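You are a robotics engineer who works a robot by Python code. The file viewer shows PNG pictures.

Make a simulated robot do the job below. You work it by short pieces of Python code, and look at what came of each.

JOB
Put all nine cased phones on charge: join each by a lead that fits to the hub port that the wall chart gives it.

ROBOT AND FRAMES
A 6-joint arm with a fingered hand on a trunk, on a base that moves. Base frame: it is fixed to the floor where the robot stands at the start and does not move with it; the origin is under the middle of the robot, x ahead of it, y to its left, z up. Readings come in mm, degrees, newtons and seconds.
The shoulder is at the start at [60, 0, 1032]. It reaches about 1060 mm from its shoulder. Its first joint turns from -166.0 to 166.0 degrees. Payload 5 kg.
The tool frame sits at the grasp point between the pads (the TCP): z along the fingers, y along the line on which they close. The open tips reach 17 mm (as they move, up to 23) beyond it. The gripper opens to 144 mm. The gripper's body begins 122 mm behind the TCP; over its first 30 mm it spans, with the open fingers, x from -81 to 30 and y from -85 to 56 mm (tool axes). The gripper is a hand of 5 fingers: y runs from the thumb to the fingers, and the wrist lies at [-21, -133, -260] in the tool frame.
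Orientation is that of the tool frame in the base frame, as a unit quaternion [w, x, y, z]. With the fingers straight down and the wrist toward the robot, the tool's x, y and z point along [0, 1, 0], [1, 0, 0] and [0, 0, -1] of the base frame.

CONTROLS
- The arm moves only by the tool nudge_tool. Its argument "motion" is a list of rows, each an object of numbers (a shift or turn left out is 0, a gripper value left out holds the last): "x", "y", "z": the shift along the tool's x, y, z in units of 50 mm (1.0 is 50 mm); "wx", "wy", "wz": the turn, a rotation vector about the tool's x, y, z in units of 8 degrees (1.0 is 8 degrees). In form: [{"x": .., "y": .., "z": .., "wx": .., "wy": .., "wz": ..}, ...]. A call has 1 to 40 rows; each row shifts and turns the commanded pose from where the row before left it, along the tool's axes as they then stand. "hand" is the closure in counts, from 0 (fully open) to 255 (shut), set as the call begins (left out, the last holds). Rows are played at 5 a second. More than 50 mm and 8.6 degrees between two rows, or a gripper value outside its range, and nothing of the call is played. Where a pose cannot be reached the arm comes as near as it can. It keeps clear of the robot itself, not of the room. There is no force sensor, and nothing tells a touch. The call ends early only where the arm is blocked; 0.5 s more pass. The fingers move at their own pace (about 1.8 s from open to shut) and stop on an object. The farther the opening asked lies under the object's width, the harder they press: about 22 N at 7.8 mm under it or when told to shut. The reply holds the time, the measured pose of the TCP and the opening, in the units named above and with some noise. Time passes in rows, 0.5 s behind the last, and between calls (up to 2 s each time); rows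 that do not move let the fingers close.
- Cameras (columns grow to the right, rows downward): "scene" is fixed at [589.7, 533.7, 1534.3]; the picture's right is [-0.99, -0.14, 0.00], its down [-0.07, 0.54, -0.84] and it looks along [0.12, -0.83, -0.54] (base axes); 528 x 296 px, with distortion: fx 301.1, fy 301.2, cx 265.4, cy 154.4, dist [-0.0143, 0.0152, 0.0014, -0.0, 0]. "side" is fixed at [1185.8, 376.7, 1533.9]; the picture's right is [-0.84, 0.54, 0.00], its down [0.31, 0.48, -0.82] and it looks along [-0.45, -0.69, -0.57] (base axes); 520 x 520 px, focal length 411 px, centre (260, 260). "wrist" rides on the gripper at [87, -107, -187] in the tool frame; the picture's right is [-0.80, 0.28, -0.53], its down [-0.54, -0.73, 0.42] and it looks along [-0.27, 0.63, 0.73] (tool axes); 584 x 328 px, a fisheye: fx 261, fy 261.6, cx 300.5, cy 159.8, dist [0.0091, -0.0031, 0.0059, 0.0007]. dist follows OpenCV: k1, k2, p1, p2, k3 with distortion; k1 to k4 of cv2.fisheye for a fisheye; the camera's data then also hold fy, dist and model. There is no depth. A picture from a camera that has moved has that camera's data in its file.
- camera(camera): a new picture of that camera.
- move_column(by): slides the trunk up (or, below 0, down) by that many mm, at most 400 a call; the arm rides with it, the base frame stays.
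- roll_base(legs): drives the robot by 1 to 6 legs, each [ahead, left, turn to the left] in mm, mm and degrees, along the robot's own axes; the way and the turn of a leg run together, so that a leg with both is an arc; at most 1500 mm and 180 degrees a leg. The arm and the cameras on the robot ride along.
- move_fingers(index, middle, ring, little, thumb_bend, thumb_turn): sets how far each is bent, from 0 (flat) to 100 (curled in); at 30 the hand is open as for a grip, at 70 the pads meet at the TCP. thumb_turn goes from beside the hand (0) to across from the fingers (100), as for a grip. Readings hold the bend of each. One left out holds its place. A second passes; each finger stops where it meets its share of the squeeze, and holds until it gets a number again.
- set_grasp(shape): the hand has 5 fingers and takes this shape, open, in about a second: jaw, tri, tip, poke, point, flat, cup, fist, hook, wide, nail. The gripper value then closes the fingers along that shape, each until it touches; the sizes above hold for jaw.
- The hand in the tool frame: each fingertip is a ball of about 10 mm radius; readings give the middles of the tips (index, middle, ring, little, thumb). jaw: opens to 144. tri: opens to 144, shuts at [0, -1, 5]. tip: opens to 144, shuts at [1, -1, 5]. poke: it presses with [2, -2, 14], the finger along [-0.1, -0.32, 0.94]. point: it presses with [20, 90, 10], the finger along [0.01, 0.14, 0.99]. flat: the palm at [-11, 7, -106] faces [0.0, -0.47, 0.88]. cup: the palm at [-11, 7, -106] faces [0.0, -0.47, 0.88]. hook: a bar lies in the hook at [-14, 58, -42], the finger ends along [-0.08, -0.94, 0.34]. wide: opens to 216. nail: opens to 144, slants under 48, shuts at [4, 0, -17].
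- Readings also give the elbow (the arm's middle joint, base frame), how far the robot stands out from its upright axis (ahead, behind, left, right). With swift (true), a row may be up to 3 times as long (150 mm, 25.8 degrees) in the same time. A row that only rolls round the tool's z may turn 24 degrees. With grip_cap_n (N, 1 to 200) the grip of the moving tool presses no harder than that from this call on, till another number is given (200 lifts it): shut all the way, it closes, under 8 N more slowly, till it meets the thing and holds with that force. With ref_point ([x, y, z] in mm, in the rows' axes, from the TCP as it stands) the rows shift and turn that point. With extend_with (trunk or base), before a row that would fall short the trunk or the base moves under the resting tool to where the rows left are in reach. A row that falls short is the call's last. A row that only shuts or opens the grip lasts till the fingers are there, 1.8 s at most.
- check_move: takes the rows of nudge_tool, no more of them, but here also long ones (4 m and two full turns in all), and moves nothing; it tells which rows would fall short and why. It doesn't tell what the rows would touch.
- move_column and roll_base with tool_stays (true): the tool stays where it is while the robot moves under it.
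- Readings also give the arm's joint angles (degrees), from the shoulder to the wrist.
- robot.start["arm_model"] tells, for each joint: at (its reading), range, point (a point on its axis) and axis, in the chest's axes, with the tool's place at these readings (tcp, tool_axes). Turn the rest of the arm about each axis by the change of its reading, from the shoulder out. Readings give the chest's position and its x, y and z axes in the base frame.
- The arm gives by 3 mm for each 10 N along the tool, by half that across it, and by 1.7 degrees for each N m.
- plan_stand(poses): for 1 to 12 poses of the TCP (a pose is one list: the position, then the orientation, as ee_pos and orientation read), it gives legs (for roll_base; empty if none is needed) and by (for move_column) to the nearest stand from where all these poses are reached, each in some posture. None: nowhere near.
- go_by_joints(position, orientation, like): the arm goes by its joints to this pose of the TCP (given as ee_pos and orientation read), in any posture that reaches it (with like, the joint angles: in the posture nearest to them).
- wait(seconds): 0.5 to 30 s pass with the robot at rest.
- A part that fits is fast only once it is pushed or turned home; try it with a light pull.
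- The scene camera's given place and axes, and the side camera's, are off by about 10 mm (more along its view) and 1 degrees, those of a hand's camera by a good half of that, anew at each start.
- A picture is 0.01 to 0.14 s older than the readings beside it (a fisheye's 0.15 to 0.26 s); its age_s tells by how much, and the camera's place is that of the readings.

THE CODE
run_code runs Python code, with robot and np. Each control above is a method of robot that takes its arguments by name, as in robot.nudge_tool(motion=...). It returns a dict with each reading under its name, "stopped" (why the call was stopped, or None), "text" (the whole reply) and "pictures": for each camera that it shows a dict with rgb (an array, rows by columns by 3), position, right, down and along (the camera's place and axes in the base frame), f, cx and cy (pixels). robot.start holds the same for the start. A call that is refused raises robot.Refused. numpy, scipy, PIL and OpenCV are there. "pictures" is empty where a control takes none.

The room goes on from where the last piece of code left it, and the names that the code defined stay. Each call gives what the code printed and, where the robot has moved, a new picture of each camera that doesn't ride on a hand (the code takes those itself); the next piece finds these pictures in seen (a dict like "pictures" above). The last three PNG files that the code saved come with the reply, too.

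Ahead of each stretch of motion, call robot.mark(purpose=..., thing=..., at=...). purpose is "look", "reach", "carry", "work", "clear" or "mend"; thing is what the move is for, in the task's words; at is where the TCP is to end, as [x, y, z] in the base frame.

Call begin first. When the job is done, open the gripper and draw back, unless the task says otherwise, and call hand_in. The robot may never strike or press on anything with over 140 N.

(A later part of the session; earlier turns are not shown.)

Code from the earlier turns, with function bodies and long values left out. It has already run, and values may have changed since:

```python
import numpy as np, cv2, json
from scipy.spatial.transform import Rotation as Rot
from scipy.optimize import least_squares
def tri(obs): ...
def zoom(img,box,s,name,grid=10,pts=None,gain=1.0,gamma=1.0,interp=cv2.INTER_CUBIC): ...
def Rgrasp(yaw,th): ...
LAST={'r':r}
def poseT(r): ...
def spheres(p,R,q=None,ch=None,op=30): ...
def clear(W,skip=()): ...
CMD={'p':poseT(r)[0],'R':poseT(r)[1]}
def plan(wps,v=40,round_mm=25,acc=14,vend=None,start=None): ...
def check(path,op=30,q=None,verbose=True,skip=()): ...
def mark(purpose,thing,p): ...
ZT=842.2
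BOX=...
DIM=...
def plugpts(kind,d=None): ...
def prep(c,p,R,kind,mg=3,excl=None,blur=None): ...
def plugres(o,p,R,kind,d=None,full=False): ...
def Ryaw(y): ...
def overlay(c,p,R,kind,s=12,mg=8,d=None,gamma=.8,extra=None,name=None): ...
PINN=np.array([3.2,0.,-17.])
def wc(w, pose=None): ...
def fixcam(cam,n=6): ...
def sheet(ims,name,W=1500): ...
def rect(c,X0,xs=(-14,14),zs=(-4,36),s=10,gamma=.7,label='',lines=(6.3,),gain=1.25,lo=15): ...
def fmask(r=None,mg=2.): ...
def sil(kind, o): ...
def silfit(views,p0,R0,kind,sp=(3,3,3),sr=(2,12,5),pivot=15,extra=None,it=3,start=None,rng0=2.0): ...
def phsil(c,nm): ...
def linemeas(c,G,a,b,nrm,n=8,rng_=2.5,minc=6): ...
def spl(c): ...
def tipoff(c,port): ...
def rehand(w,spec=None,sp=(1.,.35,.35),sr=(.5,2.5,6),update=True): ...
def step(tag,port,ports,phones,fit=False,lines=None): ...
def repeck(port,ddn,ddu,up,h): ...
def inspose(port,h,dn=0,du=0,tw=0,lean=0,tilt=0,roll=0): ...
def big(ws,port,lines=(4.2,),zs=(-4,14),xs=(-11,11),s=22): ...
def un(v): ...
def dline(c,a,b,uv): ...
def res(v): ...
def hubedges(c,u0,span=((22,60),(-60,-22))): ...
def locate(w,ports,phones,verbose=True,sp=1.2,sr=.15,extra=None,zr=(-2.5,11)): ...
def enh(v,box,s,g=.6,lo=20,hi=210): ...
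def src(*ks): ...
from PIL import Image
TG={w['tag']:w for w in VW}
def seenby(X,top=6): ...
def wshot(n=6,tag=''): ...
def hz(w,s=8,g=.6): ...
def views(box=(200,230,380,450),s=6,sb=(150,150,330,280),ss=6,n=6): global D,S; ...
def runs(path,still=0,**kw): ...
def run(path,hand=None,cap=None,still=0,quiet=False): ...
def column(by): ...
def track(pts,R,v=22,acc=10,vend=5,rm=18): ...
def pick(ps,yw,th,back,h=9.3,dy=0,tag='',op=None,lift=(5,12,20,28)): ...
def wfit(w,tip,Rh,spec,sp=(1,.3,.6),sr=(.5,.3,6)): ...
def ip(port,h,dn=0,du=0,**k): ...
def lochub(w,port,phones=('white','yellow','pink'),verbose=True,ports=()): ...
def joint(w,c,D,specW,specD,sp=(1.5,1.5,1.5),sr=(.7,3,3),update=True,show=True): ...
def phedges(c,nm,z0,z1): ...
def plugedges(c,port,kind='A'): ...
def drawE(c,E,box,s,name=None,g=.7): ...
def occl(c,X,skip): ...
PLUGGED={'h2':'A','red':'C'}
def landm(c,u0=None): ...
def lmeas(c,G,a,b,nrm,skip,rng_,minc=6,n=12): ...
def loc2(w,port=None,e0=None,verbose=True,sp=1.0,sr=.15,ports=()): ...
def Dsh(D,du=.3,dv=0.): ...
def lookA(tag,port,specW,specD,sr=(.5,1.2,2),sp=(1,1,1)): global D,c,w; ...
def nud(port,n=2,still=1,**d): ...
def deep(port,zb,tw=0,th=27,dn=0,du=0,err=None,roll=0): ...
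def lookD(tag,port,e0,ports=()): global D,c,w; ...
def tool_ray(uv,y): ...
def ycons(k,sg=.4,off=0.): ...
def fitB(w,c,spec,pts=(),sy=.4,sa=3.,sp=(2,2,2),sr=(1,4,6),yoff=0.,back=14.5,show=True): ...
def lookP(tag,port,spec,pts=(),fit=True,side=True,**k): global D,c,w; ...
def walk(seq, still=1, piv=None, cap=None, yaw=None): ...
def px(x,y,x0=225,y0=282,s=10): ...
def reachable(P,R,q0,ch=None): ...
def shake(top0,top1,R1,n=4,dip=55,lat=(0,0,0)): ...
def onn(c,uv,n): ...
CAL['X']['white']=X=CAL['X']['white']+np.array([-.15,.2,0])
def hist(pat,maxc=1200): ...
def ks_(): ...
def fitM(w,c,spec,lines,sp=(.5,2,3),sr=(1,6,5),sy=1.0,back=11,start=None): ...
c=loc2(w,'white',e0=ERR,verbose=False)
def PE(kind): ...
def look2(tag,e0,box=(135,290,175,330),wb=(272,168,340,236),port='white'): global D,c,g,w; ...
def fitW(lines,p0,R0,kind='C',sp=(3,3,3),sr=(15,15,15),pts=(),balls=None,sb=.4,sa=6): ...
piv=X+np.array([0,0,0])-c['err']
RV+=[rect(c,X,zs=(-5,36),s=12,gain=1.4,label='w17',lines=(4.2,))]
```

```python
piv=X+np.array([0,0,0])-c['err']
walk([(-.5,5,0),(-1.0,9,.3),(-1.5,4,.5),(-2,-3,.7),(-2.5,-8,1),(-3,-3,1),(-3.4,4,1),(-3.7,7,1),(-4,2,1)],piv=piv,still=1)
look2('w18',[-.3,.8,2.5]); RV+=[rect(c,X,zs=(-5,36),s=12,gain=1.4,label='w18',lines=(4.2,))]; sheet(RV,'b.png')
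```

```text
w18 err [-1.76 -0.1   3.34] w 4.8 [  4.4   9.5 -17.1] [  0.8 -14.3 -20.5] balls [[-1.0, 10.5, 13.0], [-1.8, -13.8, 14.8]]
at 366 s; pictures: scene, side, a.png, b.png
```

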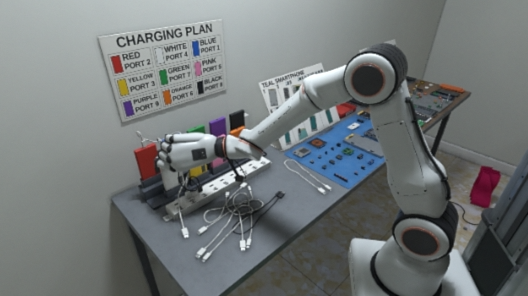

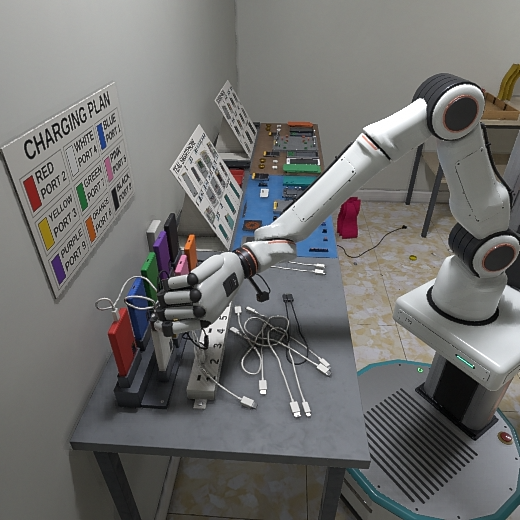

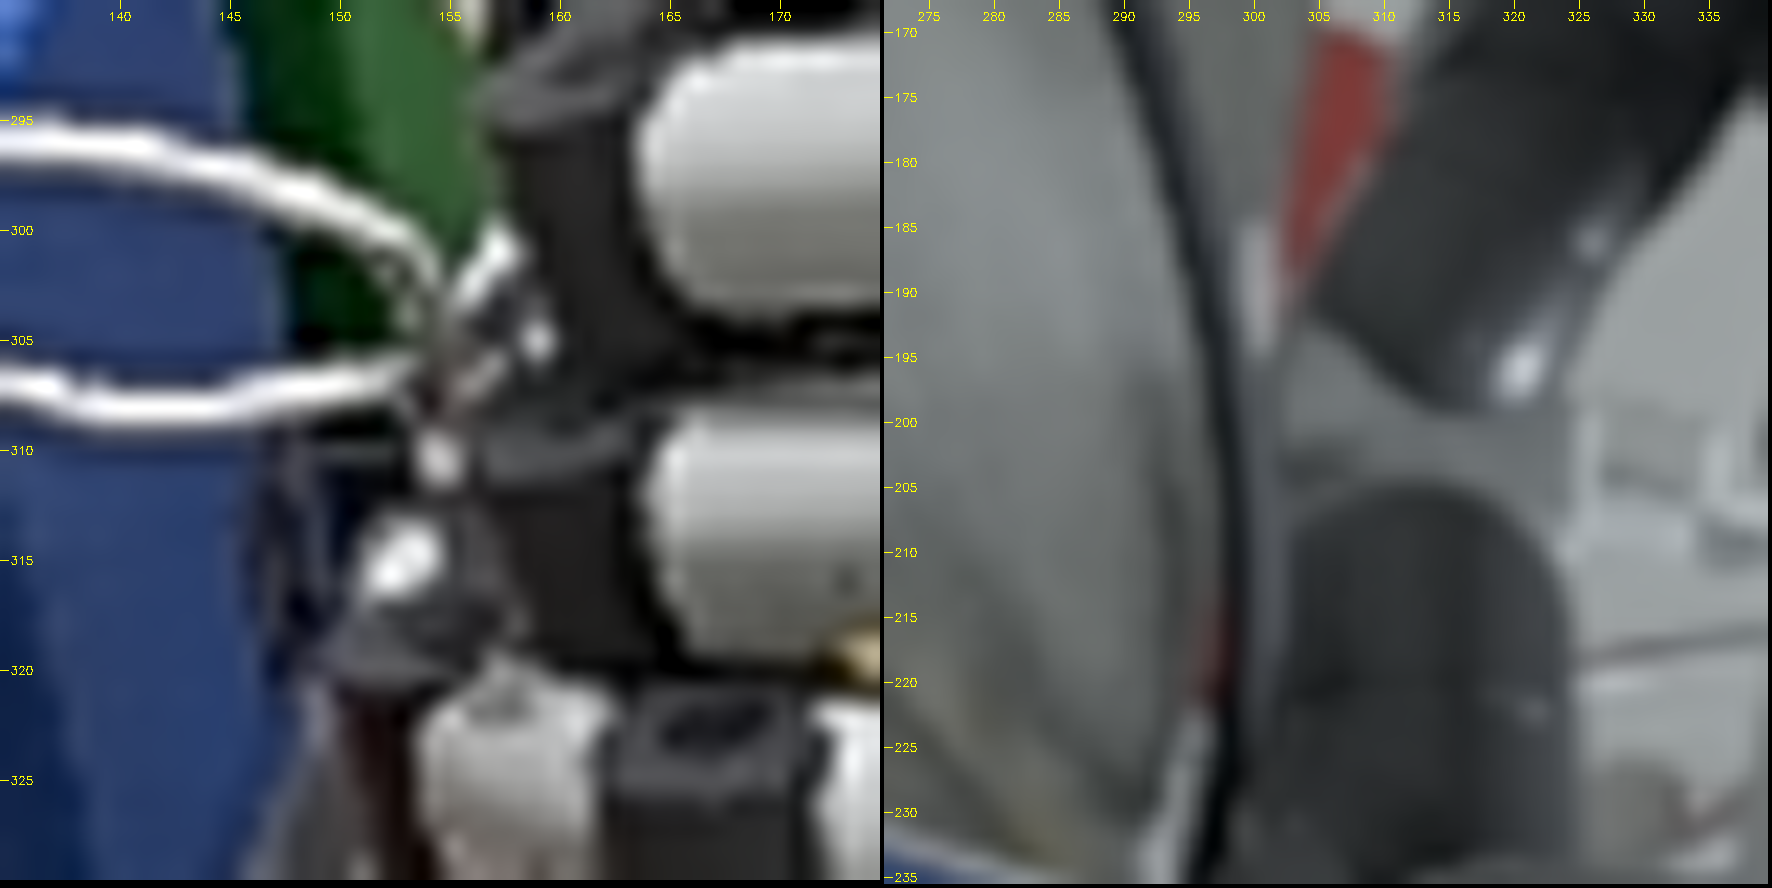

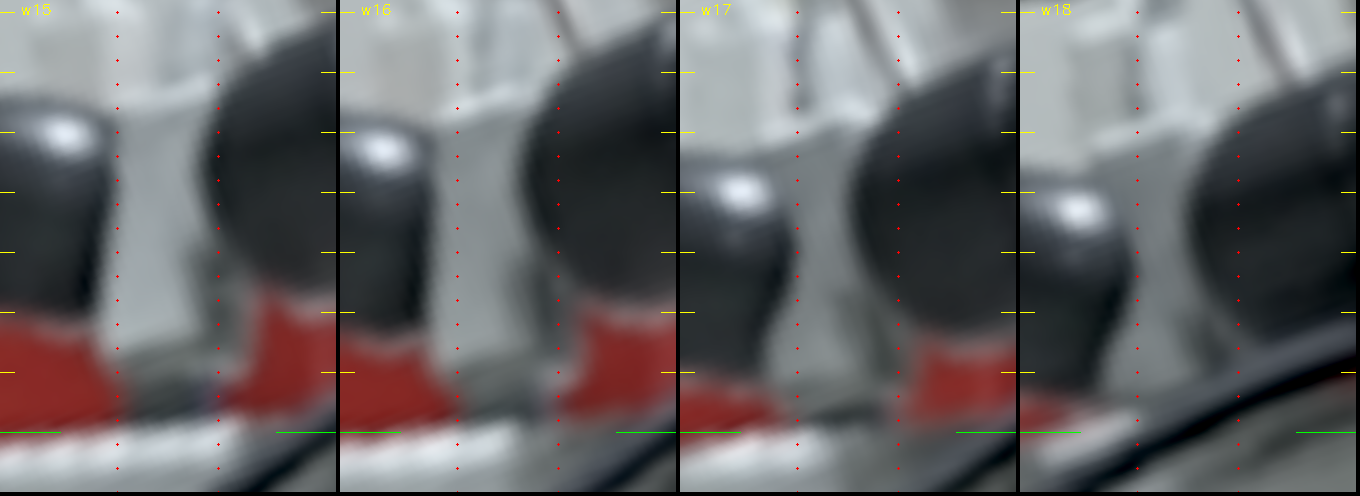

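```python
print((poseT(LAST['r'])[0]-CMD['p']).round(1))
walk([(2.5,-1,-1),(5,-2,-2.5),(7.2,-2,-4),(8.2,-2,-4.5)],piv=piv+[0,0,0],still=1)
look2('w19',[-1,.8,-3]); RV+=[rect(c,X,zs=(-5,36),s=12,gain=1.4,label='w19',lines=(4.2,))]; sheet(RV,'b.png',1800); print((poseT(LAST['r'])[0]-CMD['p']).round(1))
```

```text
[-0.9 -0.4  0.4]
w19 err [-0.4   0.03 -3.31] w 4.7 [  4.4   9.5 -17.1] [  3.5 -15.7 -18.7] balls [[0.8, 11.4, 13.7], [0.2, -13.8, 14.2]]
[-0.7 -0.3 -4.1]
at 368 s; pictures: scene, side, a.png, b.png
```

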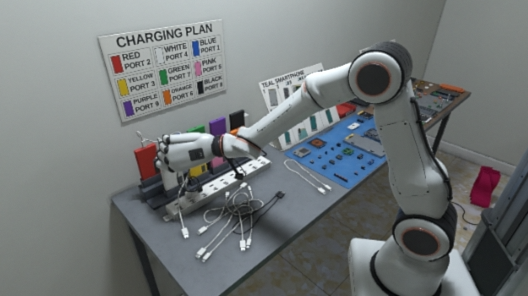

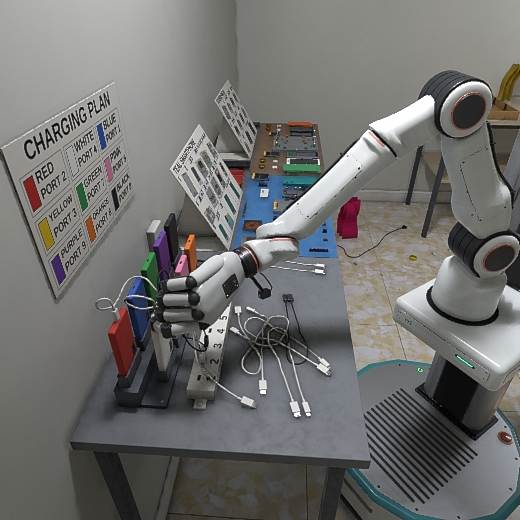

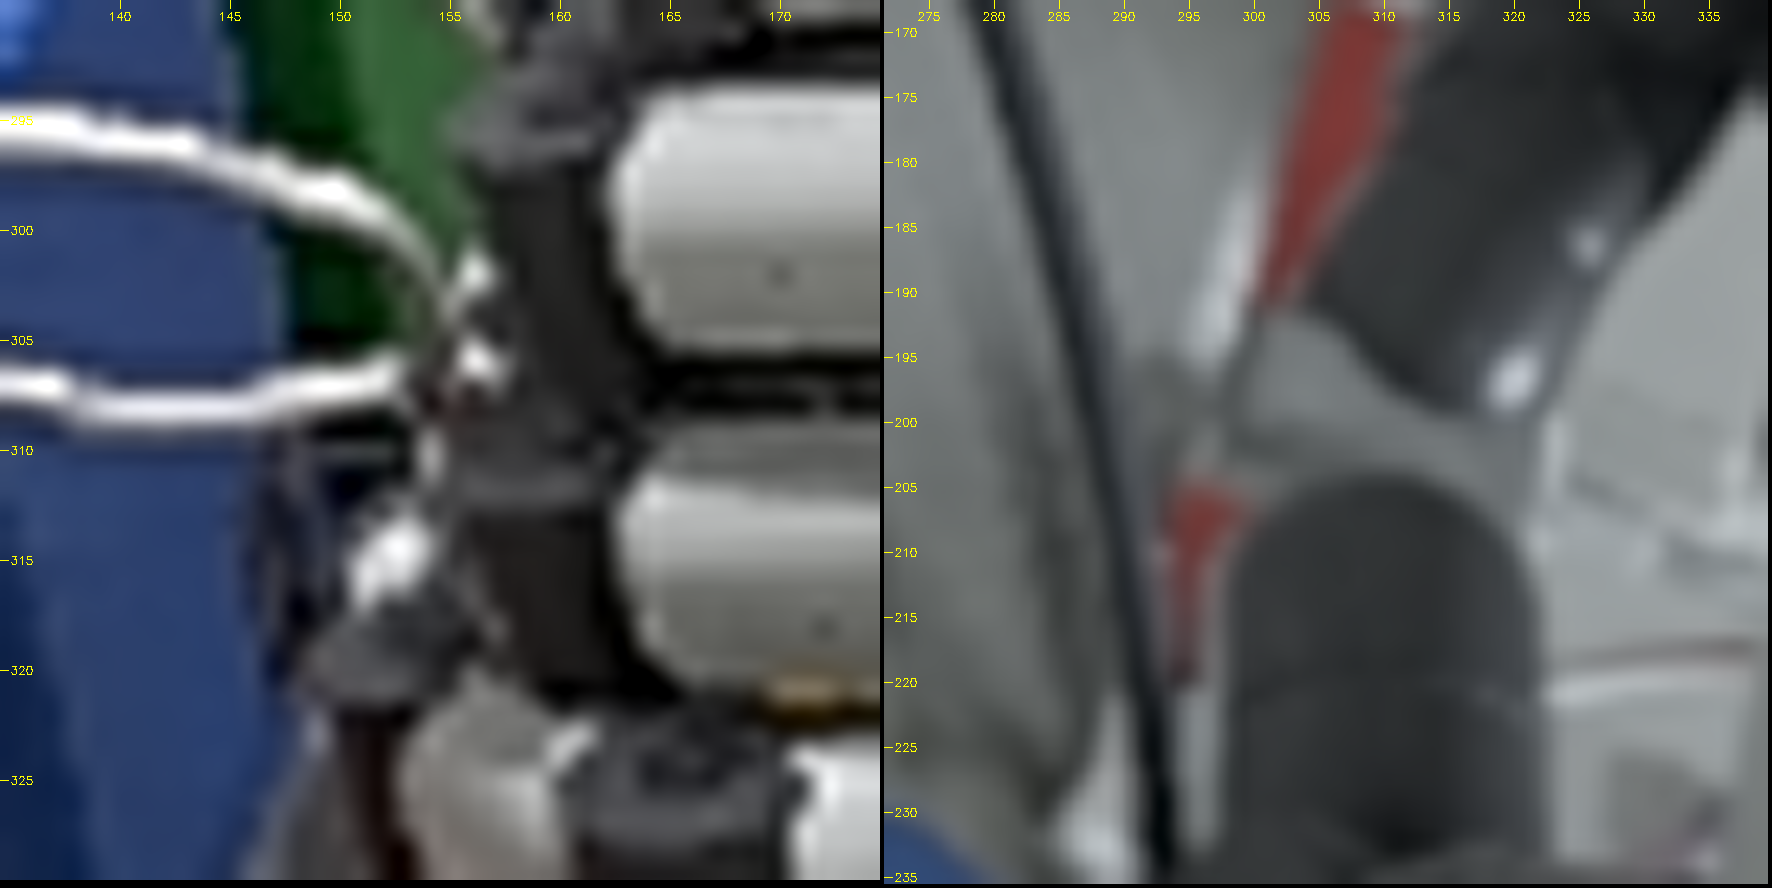

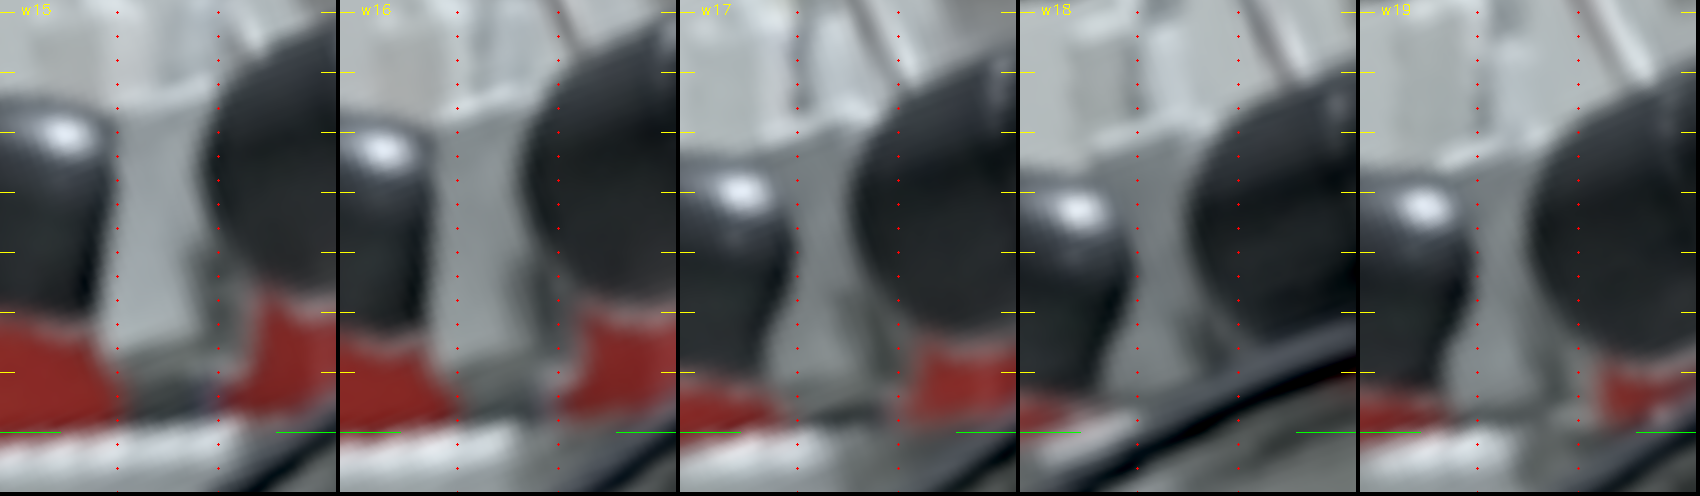

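```python
piv=X+np.array([0,0,0])-c['err']
walk([(-3,0,.5),(-6,2,1.5),(-8,5,2),(-8.8,0,2.3),(-9.2,-6,2.3),(-9.5,-1,2.3)],piv=piv,still=1)
look2('w20',[-1,.3,3.5]); RV+=[rect(c,X,zs=(-5,36),s=12,gain=1.4,label='w20',lines=(4.2,))]; sheet(RV[-4:],'b.png',1800); print((poseT(LAST['r'])[0]-CMD['p']).round(1))
```

```text
w20 err [-0.37  1.39  3.91] w 4.8 [  4.4   9.5 -17.1] [  2.2 -14.  -18.8] balls [[1.0, 12.3, 11.8], [0.1, -11.3, 12.8]]
[0.6 0.6 0.8]
at 369 s; pictures: scene, side, a.png, b.png
```

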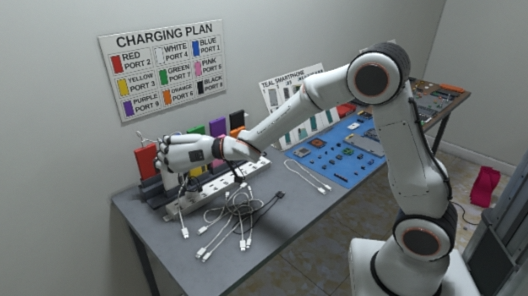

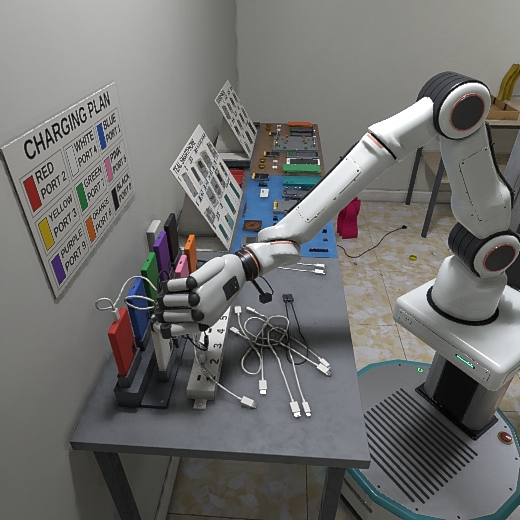

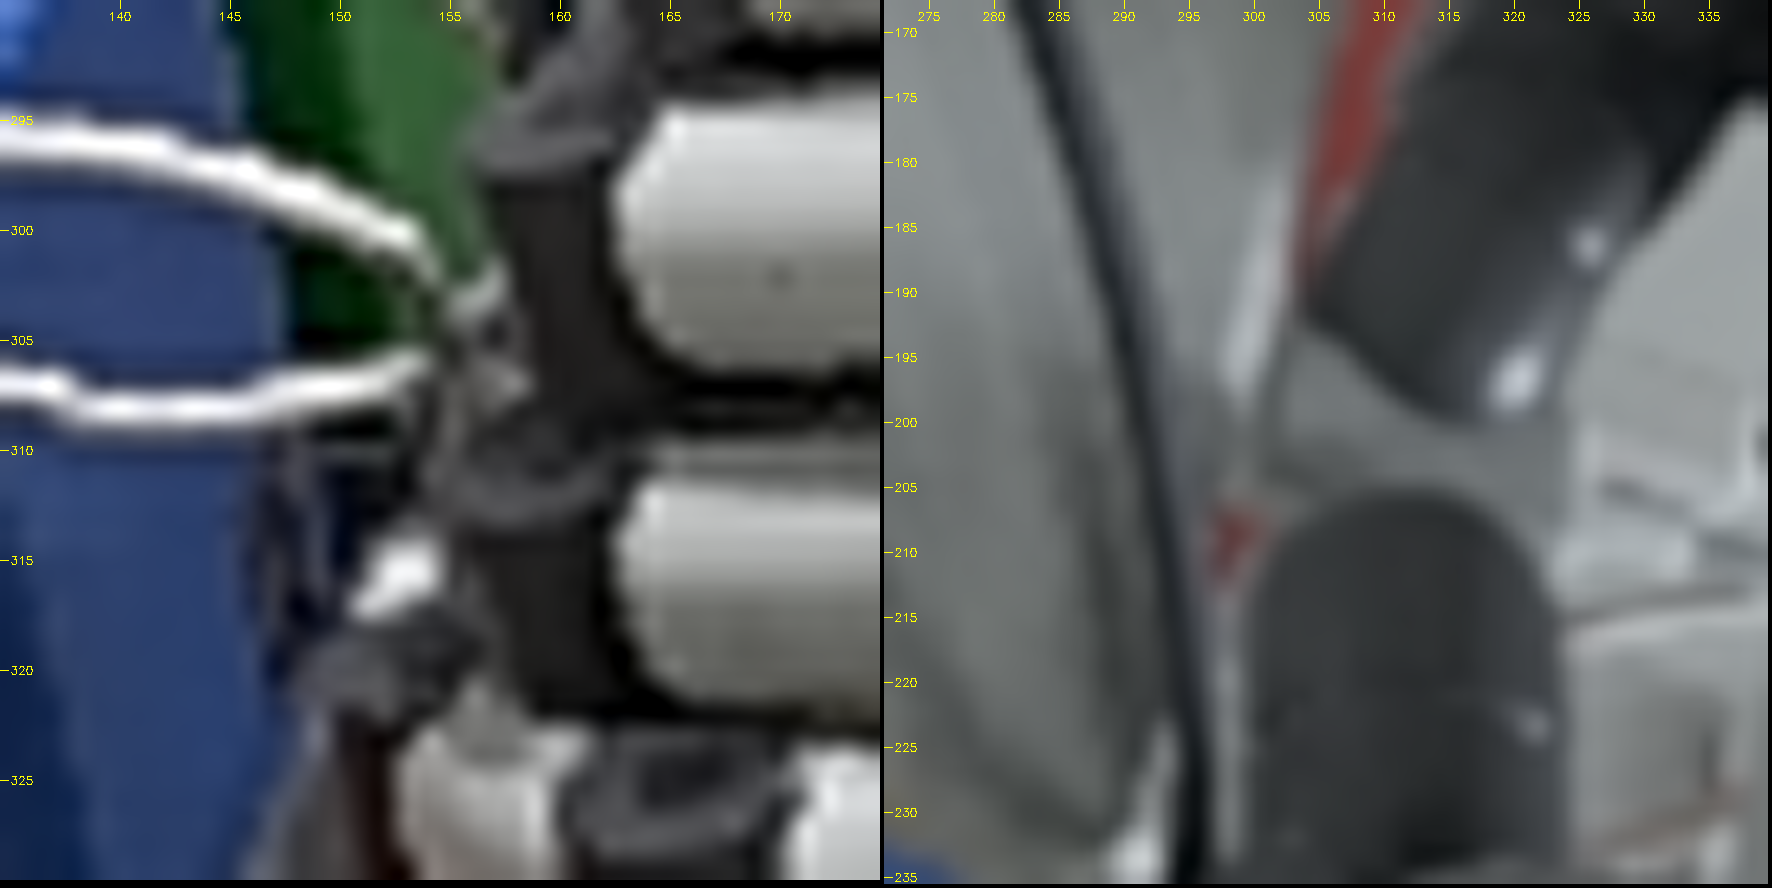

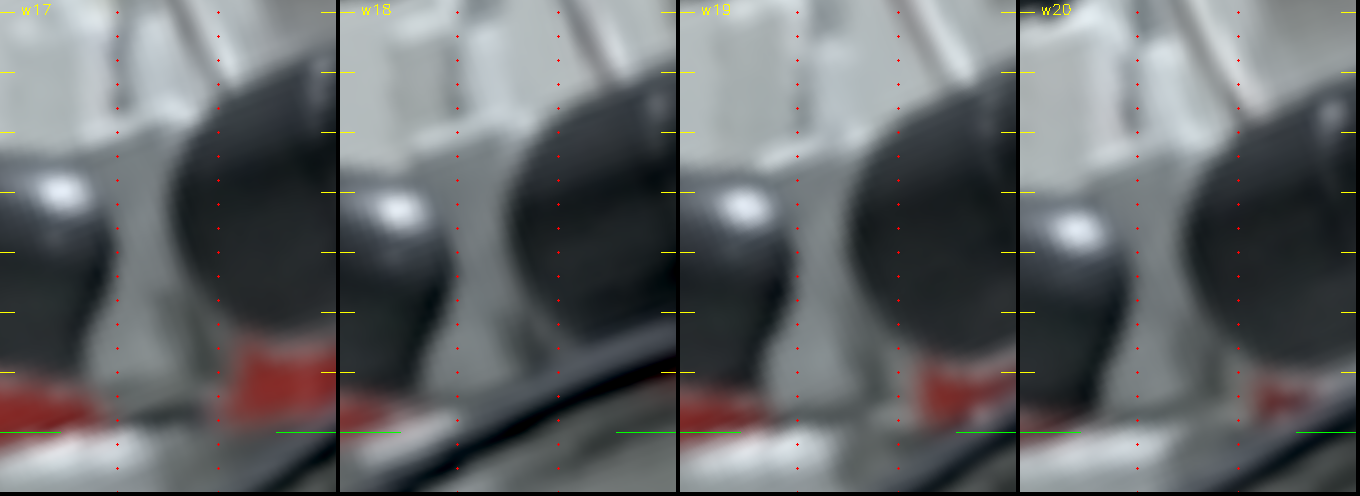

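```python
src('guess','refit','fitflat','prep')
D=fixcam('side',20); S=fixcam('scene',20)
sheet([zoom(D['avg'],(222,385,282,420),20,None,gamma=.8,grid=5),zoom(S['avg'],(172,218,212,245),16,None,gamma=.8,grid=5)],'a.png',1900)
sheet([enh(D,(130,270,350,440),7,g=.7,lo=10,hi=215)],'b.png',1900)
```

```text
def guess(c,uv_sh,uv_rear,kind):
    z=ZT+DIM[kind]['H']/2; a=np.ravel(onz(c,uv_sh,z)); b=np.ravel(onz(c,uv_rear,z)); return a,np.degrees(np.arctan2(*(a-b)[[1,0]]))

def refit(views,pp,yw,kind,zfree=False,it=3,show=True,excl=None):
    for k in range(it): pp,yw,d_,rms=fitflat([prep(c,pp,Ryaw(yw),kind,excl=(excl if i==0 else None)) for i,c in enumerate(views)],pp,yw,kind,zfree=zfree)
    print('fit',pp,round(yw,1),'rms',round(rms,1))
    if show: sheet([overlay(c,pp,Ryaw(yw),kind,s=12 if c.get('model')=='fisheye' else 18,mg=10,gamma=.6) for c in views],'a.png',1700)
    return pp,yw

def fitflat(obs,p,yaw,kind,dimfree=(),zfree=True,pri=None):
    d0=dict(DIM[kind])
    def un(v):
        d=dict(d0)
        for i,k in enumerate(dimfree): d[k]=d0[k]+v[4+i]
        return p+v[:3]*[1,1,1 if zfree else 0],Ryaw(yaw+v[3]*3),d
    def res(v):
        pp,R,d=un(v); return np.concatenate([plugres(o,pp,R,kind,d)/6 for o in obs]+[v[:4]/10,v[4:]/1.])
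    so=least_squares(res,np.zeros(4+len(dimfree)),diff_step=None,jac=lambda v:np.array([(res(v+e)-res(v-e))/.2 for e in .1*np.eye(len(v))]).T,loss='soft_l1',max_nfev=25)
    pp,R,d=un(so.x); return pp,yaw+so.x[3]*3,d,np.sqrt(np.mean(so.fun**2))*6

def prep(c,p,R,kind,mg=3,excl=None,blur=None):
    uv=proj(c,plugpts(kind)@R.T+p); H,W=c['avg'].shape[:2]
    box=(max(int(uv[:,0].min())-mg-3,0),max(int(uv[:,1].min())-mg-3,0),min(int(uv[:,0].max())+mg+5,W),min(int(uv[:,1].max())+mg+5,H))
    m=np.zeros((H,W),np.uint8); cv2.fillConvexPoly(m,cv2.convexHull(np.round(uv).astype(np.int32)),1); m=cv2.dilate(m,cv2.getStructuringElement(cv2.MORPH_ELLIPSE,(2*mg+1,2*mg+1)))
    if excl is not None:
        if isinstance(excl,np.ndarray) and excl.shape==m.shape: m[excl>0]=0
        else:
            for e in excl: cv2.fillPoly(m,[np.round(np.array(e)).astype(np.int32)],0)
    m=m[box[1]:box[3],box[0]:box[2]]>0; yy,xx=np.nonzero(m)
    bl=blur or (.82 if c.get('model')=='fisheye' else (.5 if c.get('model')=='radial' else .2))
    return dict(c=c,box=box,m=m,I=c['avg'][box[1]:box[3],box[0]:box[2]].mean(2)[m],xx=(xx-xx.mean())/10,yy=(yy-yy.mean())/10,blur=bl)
at 369 s; pictures: a.png, b.png
```

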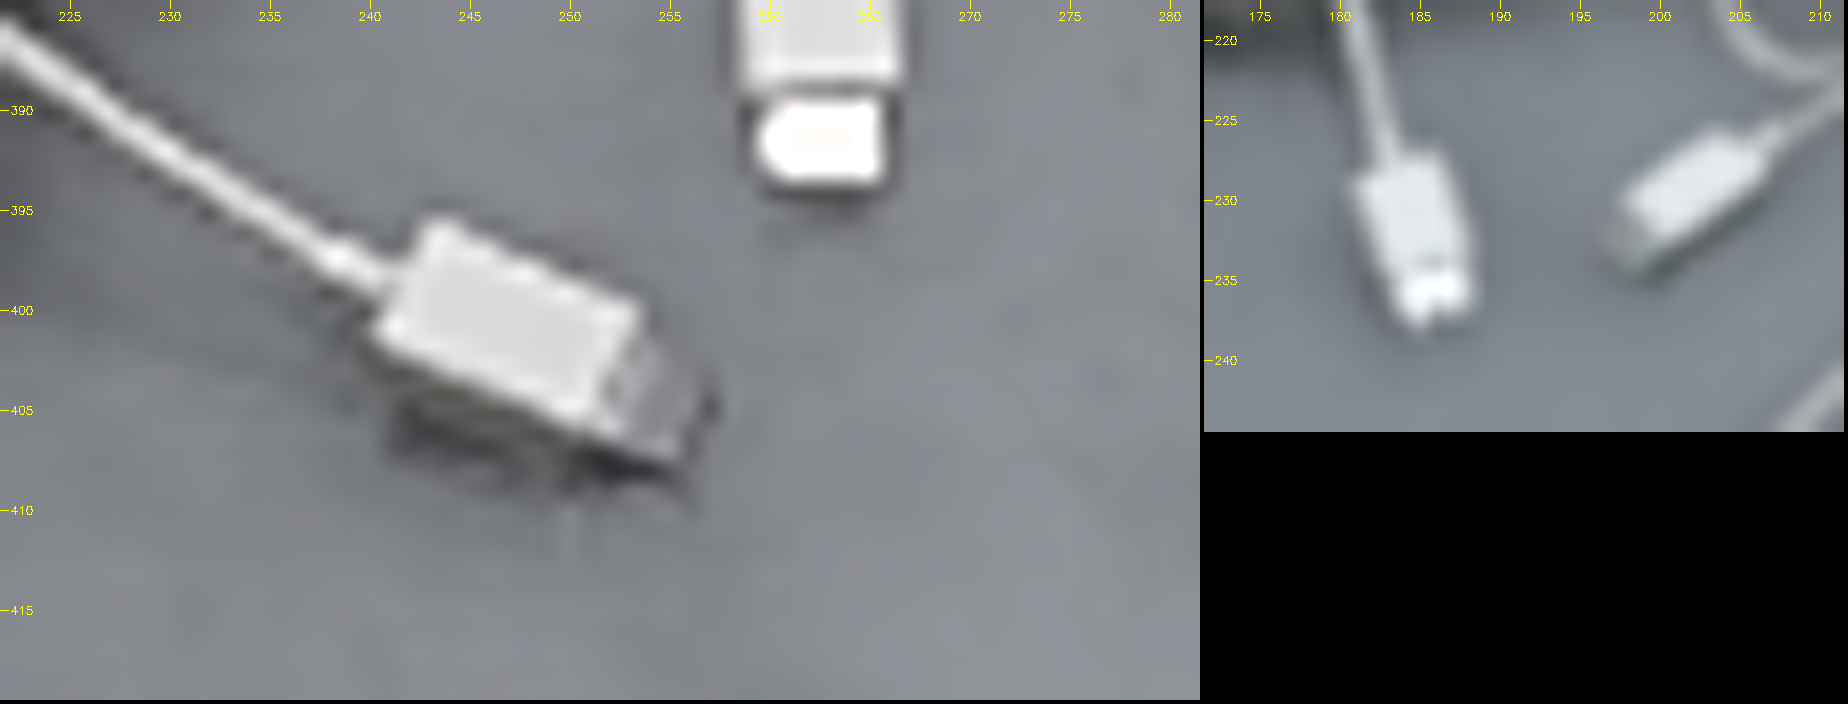

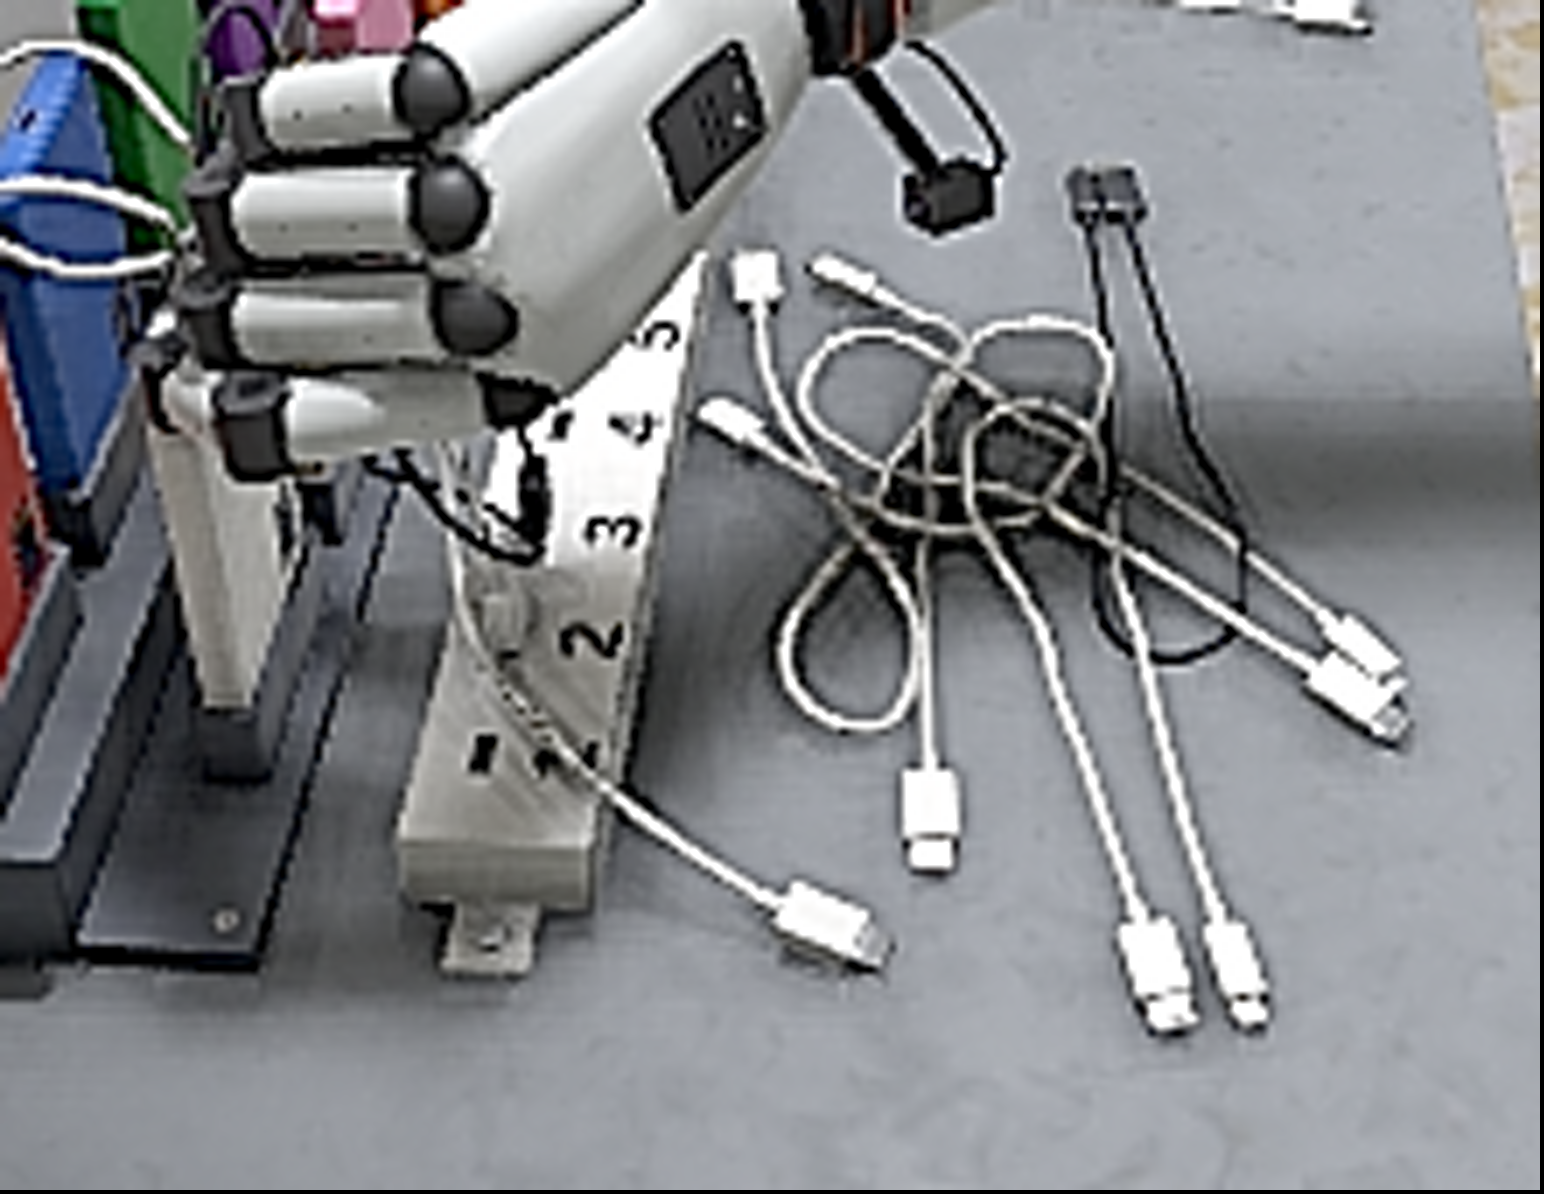

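```python
def Rypr(yaw,pitch=0,roll=0): return Ryaw(yaw)@Rot.from_rotvec(np.radians([0,pitch,0])).as_matrix()@Rot.from_rotvec(np.radians([roll,0,0])).as_matrix()
print(Ryaw(160).round(2))
def lowest(p,R,kind): return (plugpts(kind)@R.T+p)[:,2].min()-ZT
def fit6(views,p,a,kind,it=3,excl=None,touch=.3,show=True,sp=5,sa=(12,15,15)):
    a=np.array(a,float); p=np.array(p,float)
    for k in range(it):
        obs=[prep(c,p,Rypr(*a),kind,excl=(excl if i==0 else None)) for i,c in enumerate(views)]
        un=lambda v:(p+v[:3],a+v[3:]*3)
        def res(v):
            pp,aa=un(v); R=Rypr(*aa); return np.concatenate([plugres(o,pp,R,kind,DIM[kind])/6 for o in obs]+[v[:3]/sp,v[3:]*3/np.array(sa),[lowest(pp,R,kind)/touch]])
        so=least_squares(res,np.zeros(6),jac=lambda v:np.array([(res(v+e)-res(v-e))/.2 for e in .1*np.eye(6)]).T,loss='soft_l1',max_nfev=20); p,a=un(so.x)
    print('fit6',p.round(1),'h',round(p[2]-ZT,1),'ypr',a.round(1),'rms',round(np.sqrt(np.mean(so.fun**2))*6,1),'low',round(lowest(p,Rypr(*a),kind),1))
    if show: sheet([overlay(c,p,Rypr(*a),kind,s=12 if c.get('model')=='fisheye' else 18,mg=8,gamma=.7) for c in views],'a.png',1800)
    return p,a
Xr,e1=tri([(D,(241.6,398.6)),(S,(183.3,227.8))]); Xt,e2=tri([(D,(256.3,405.5)),(S,(186.4,237))]); print(Xr,e1,Xt,e2)
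d=Xt-Xr; yw=np.degrees(np.arctan2(d[1],d[0])); pt=np.degrees(np.arcsin(-d[2]/np.linalg.norm(d))); print(yw,pt,np.linalg.norm(d))
sg=-np.sign(Rypr(yw,10)[2,0]); print(sg)
pA,aA=fit6([D,S],Xt-d/np.linalg.norm(d)*9,(yw,sg*15,0),'A')
```

```text
[[-0.94 -0.34  0.  ]
 [ 0.34 -0.94  0.  ]
 [ 0.    0.    1.  ]]
[776.13 506.63 854.67] [array([-0.04, -0.12]), array([-0.01,  0.06])] [746.4  515.55 846.72] [array([0.04, 0.18]), array([ 0.07, -0.13])]
163.29620266781018 14.364544771142947 32.043876333152966
1.0
fit6 [755.2 513.  846.7] h 4.5 ypr [161.7   9.2  -2. ] rms 9.0 low 0.4
at 369 s; pictures: a.png
```

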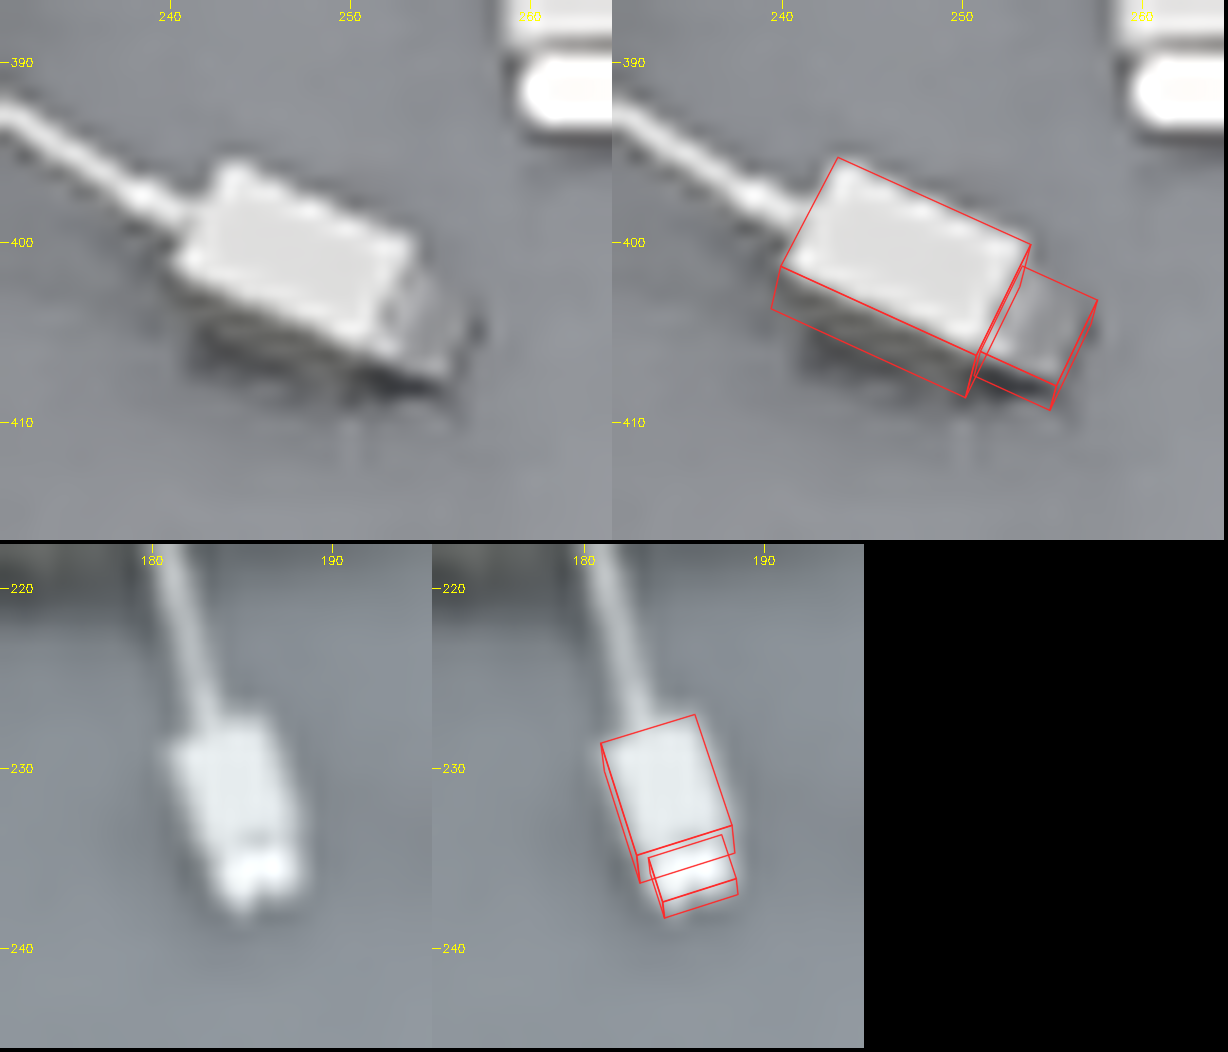

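```python
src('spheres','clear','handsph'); print(PINN,BOX)
def gpose2(p,a,th,back,h,dy=0):
    Rp=Rypr(*a); R=Rgrasp(a[0],th); g=np.array(p,float)-Rp[:,0]*back; g[2]=ZT+h
    return g-R@PINN+R[:,1]*dy,R
g=gpose2(pA,aA,14,15.5,27)
p0,R0=CMD['p'].copy(),CMD['R'].copy()
rel=[(p0+[0,0,3.5],R0),(p0+[0,0,6.5],R0),(p0+[-1,0,8],R0)]
v0=(p0+[-22,2,22],R0); v1=(np.array([860,475,1050.]),Rgrasp(176,-52)); v2=(np.array([775,505,960.]),Rgrasp(164,2)); v3=(g[0]+[0,0,35],g[1])
path=rel+plan([v0,v1,v2,v3,g],v=42,vend=6,start=rel[-1],round_mm=20)
e,wst,qs=check(path,24); print(g[0])
gd=gpose2(pA,aA,14,15.5,9.5); check([gd],28,q=qs[-1])
```

```text
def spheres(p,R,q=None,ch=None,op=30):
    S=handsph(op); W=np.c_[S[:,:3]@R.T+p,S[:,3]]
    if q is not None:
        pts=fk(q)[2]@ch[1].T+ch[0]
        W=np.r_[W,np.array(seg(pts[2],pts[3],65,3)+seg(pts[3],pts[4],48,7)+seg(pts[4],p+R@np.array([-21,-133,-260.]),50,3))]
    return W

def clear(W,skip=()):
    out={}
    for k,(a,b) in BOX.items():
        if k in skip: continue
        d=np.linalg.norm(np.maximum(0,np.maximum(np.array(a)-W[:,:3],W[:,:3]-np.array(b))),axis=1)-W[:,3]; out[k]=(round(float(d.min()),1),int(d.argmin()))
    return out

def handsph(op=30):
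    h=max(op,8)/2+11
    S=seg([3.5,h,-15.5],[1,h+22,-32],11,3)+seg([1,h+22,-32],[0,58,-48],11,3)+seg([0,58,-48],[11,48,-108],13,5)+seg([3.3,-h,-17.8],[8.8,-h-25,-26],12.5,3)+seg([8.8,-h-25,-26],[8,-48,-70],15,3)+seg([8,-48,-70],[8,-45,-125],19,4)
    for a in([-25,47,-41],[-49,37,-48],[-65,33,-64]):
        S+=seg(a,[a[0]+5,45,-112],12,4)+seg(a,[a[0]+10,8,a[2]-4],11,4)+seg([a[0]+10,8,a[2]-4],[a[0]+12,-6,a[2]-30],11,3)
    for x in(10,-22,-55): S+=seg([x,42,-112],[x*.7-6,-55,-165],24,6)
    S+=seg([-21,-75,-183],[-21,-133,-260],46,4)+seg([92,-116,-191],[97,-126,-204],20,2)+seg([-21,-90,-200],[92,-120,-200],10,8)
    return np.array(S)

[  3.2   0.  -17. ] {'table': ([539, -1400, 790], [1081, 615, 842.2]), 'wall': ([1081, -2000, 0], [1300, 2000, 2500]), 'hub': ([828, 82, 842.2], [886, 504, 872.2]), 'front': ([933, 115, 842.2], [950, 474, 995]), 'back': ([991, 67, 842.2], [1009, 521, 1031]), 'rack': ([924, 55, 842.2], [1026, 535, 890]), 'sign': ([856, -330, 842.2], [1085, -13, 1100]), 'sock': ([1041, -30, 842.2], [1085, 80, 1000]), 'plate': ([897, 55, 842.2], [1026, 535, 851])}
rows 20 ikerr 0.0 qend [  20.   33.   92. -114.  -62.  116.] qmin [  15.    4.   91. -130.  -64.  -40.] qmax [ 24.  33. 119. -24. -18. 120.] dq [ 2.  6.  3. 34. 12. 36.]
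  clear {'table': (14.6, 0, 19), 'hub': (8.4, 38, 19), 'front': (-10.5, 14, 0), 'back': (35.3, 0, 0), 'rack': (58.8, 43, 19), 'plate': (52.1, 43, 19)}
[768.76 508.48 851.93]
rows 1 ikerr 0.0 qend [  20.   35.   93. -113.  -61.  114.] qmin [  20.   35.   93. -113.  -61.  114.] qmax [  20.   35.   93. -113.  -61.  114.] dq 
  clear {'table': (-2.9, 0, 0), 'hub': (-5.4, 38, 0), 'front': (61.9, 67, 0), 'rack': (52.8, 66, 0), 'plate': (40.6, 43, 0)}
at 369 s; pictures: none, as the robot has not moved
```

```python
for th in(4,8,11,14):
    for dyaw in(0,5):
        gd=gpose2(pA,aA+[dyaw,0,0],th,15,10); W=spheres(*gd,None,None,28); print(th,dyaw,clear(W)['hub'],W[38].round(0),W[49].round(0))
print(LAST['r']['fingertips'])
ww=TG['A5shut']; print(ww['cmd'][1].round(2))
```

```text
4 0 (3.4, 38) [820. 510. 883.  11.] [836. 503. 897.  11.]
4 5 (6.6, 38) [820. 516. 883.  11.] [836. 511. 897.  11.]
8 0 (-0.3, 38) [822. 509. 879.  11.] [839. 503. 893.  11.]
8 5 (3.4, 39) [822. 515. 879.  11.] [839. 510. 893.  11.]
11 0 (-2.9, 38) [823. 509. 877.  11.] [841. 502. 889.  11.]
11 5 (0.8, 39) [823. 515. 877.  11.] [841. 509. 889.  11.]
14 0 (-4.9, 38) [824. 509. 874.  11.] [842. 501. 886.  11.]
14 5 (-1.5, 39) [825. 515. 874.  11.] [843. 509. 886.  11.]
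[[4.4, 9.5, -17.1], [-13.0, -3.0, -82.8], [-34.9, -5.7, -93.3], [-52.0, -8.5, -100.4], [2.2, -14.0, -18.8]]
[[-0.87 -0.3  -0.4 ]
 [-0.27  0.95 -0.13]
 [ 0.42 -0.   -0.91]]
at 369 s; pictures: none, as the robot has not moved
```

```python
aG=aA+[3.5,0,0]; g=gpose2(pA,aA,10,15,27); g=(g[0],g[1]); Rg=Rgrasp(aG[0],10); g=(g[0]+g[1]@PINN-Rg@PINN,Rg)
best=None
for y1,y2 in((176,164),(186,172),(192,178),(198,185)):
    v0=(p0+[-22,2,22],R0); v1=(np.array([868,470,1050.]),Rgrasp(y1,-55)); v2=(np.array([785,503,965.]),Rgrasp(y2,-10)); v3=(g[0]+[0,0,35],g[1])
    path=rel+plan([v0,v1,v2,v3,g],v=42,vend=6,start=rel[-1],round_mm=20); e,wst,qs=check(path,24,verbose=False); dq=np.abs(np.diff(qs,axis=0)).max(); print(y1,len(path),dq.round(0),e)
    if dq<22 and best is None: best=path
path=best or path; check(path[4:],24)
PLUGGED['white']='C'
mark('clear','plug in the white phone',v0[0]); run(path[:3],hand=214,quiet=True)
mark('reach','hub plug of lead 7',gpose2(pA,aA,10,15,10)[0]); run(path[3:],hand=202,still=1)
w=wshot(12,'A7hover'); c=wc(w); D=fixcam('side',12); S=fixcam('scene',12)
Image.fromarray(enh(w,(150,100,420,300),6,g=.7)).save('b.png')
pA2,aA2=fit6([c,D],pA,aA,'A',excl=fmask()); print('err',c['pose'][0]-CMD['p'])
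```

```text
176 20 32.0 0.049105449568822374
186 20 23.0 0.03897120384121454
192 20 20.0 0.04257560423064302
198 21 18.0 0.04245242720521413
rows 16 ikerr 0.0 qend [  20.   32.   93. -116.  -60.  112.] qmin [  18.    8.   92. -123.  -62.  -34.] qmax [ 24.  32. 118. -33. -39. 115.] dq [ 1.  4.  3. 20.  6. 20.]
  clear {'table': (14.6, 0, 15), 'hub': (13.4, 38, 15), 'front': (27.2, 14, 0), 'back': (67.5, 11, 0), 'rack': (62.8, 43, 15), 'plate': (58.2, 43, 15)}
t 375.0 at [767.06 507.41 850.3 ] err [-2.38 -0.86 -1.6 ] rot [0.   0.43 0.1 ] w 27.6 tips [3.3, 24.9, -15.5] [2.8, -26.0, -16.3] q [  20.   32.   93. -116.  -60.  112.] cz 1031.6
fit6 [755.5 513.4 846.8] h 4.6 ypr [159.3   8.4  -7.4] rms 19.6 low -0.2
err [-2.23 -0.82 -1.22]
at 375 s; pictures: scene, side, b.png, a.png
```

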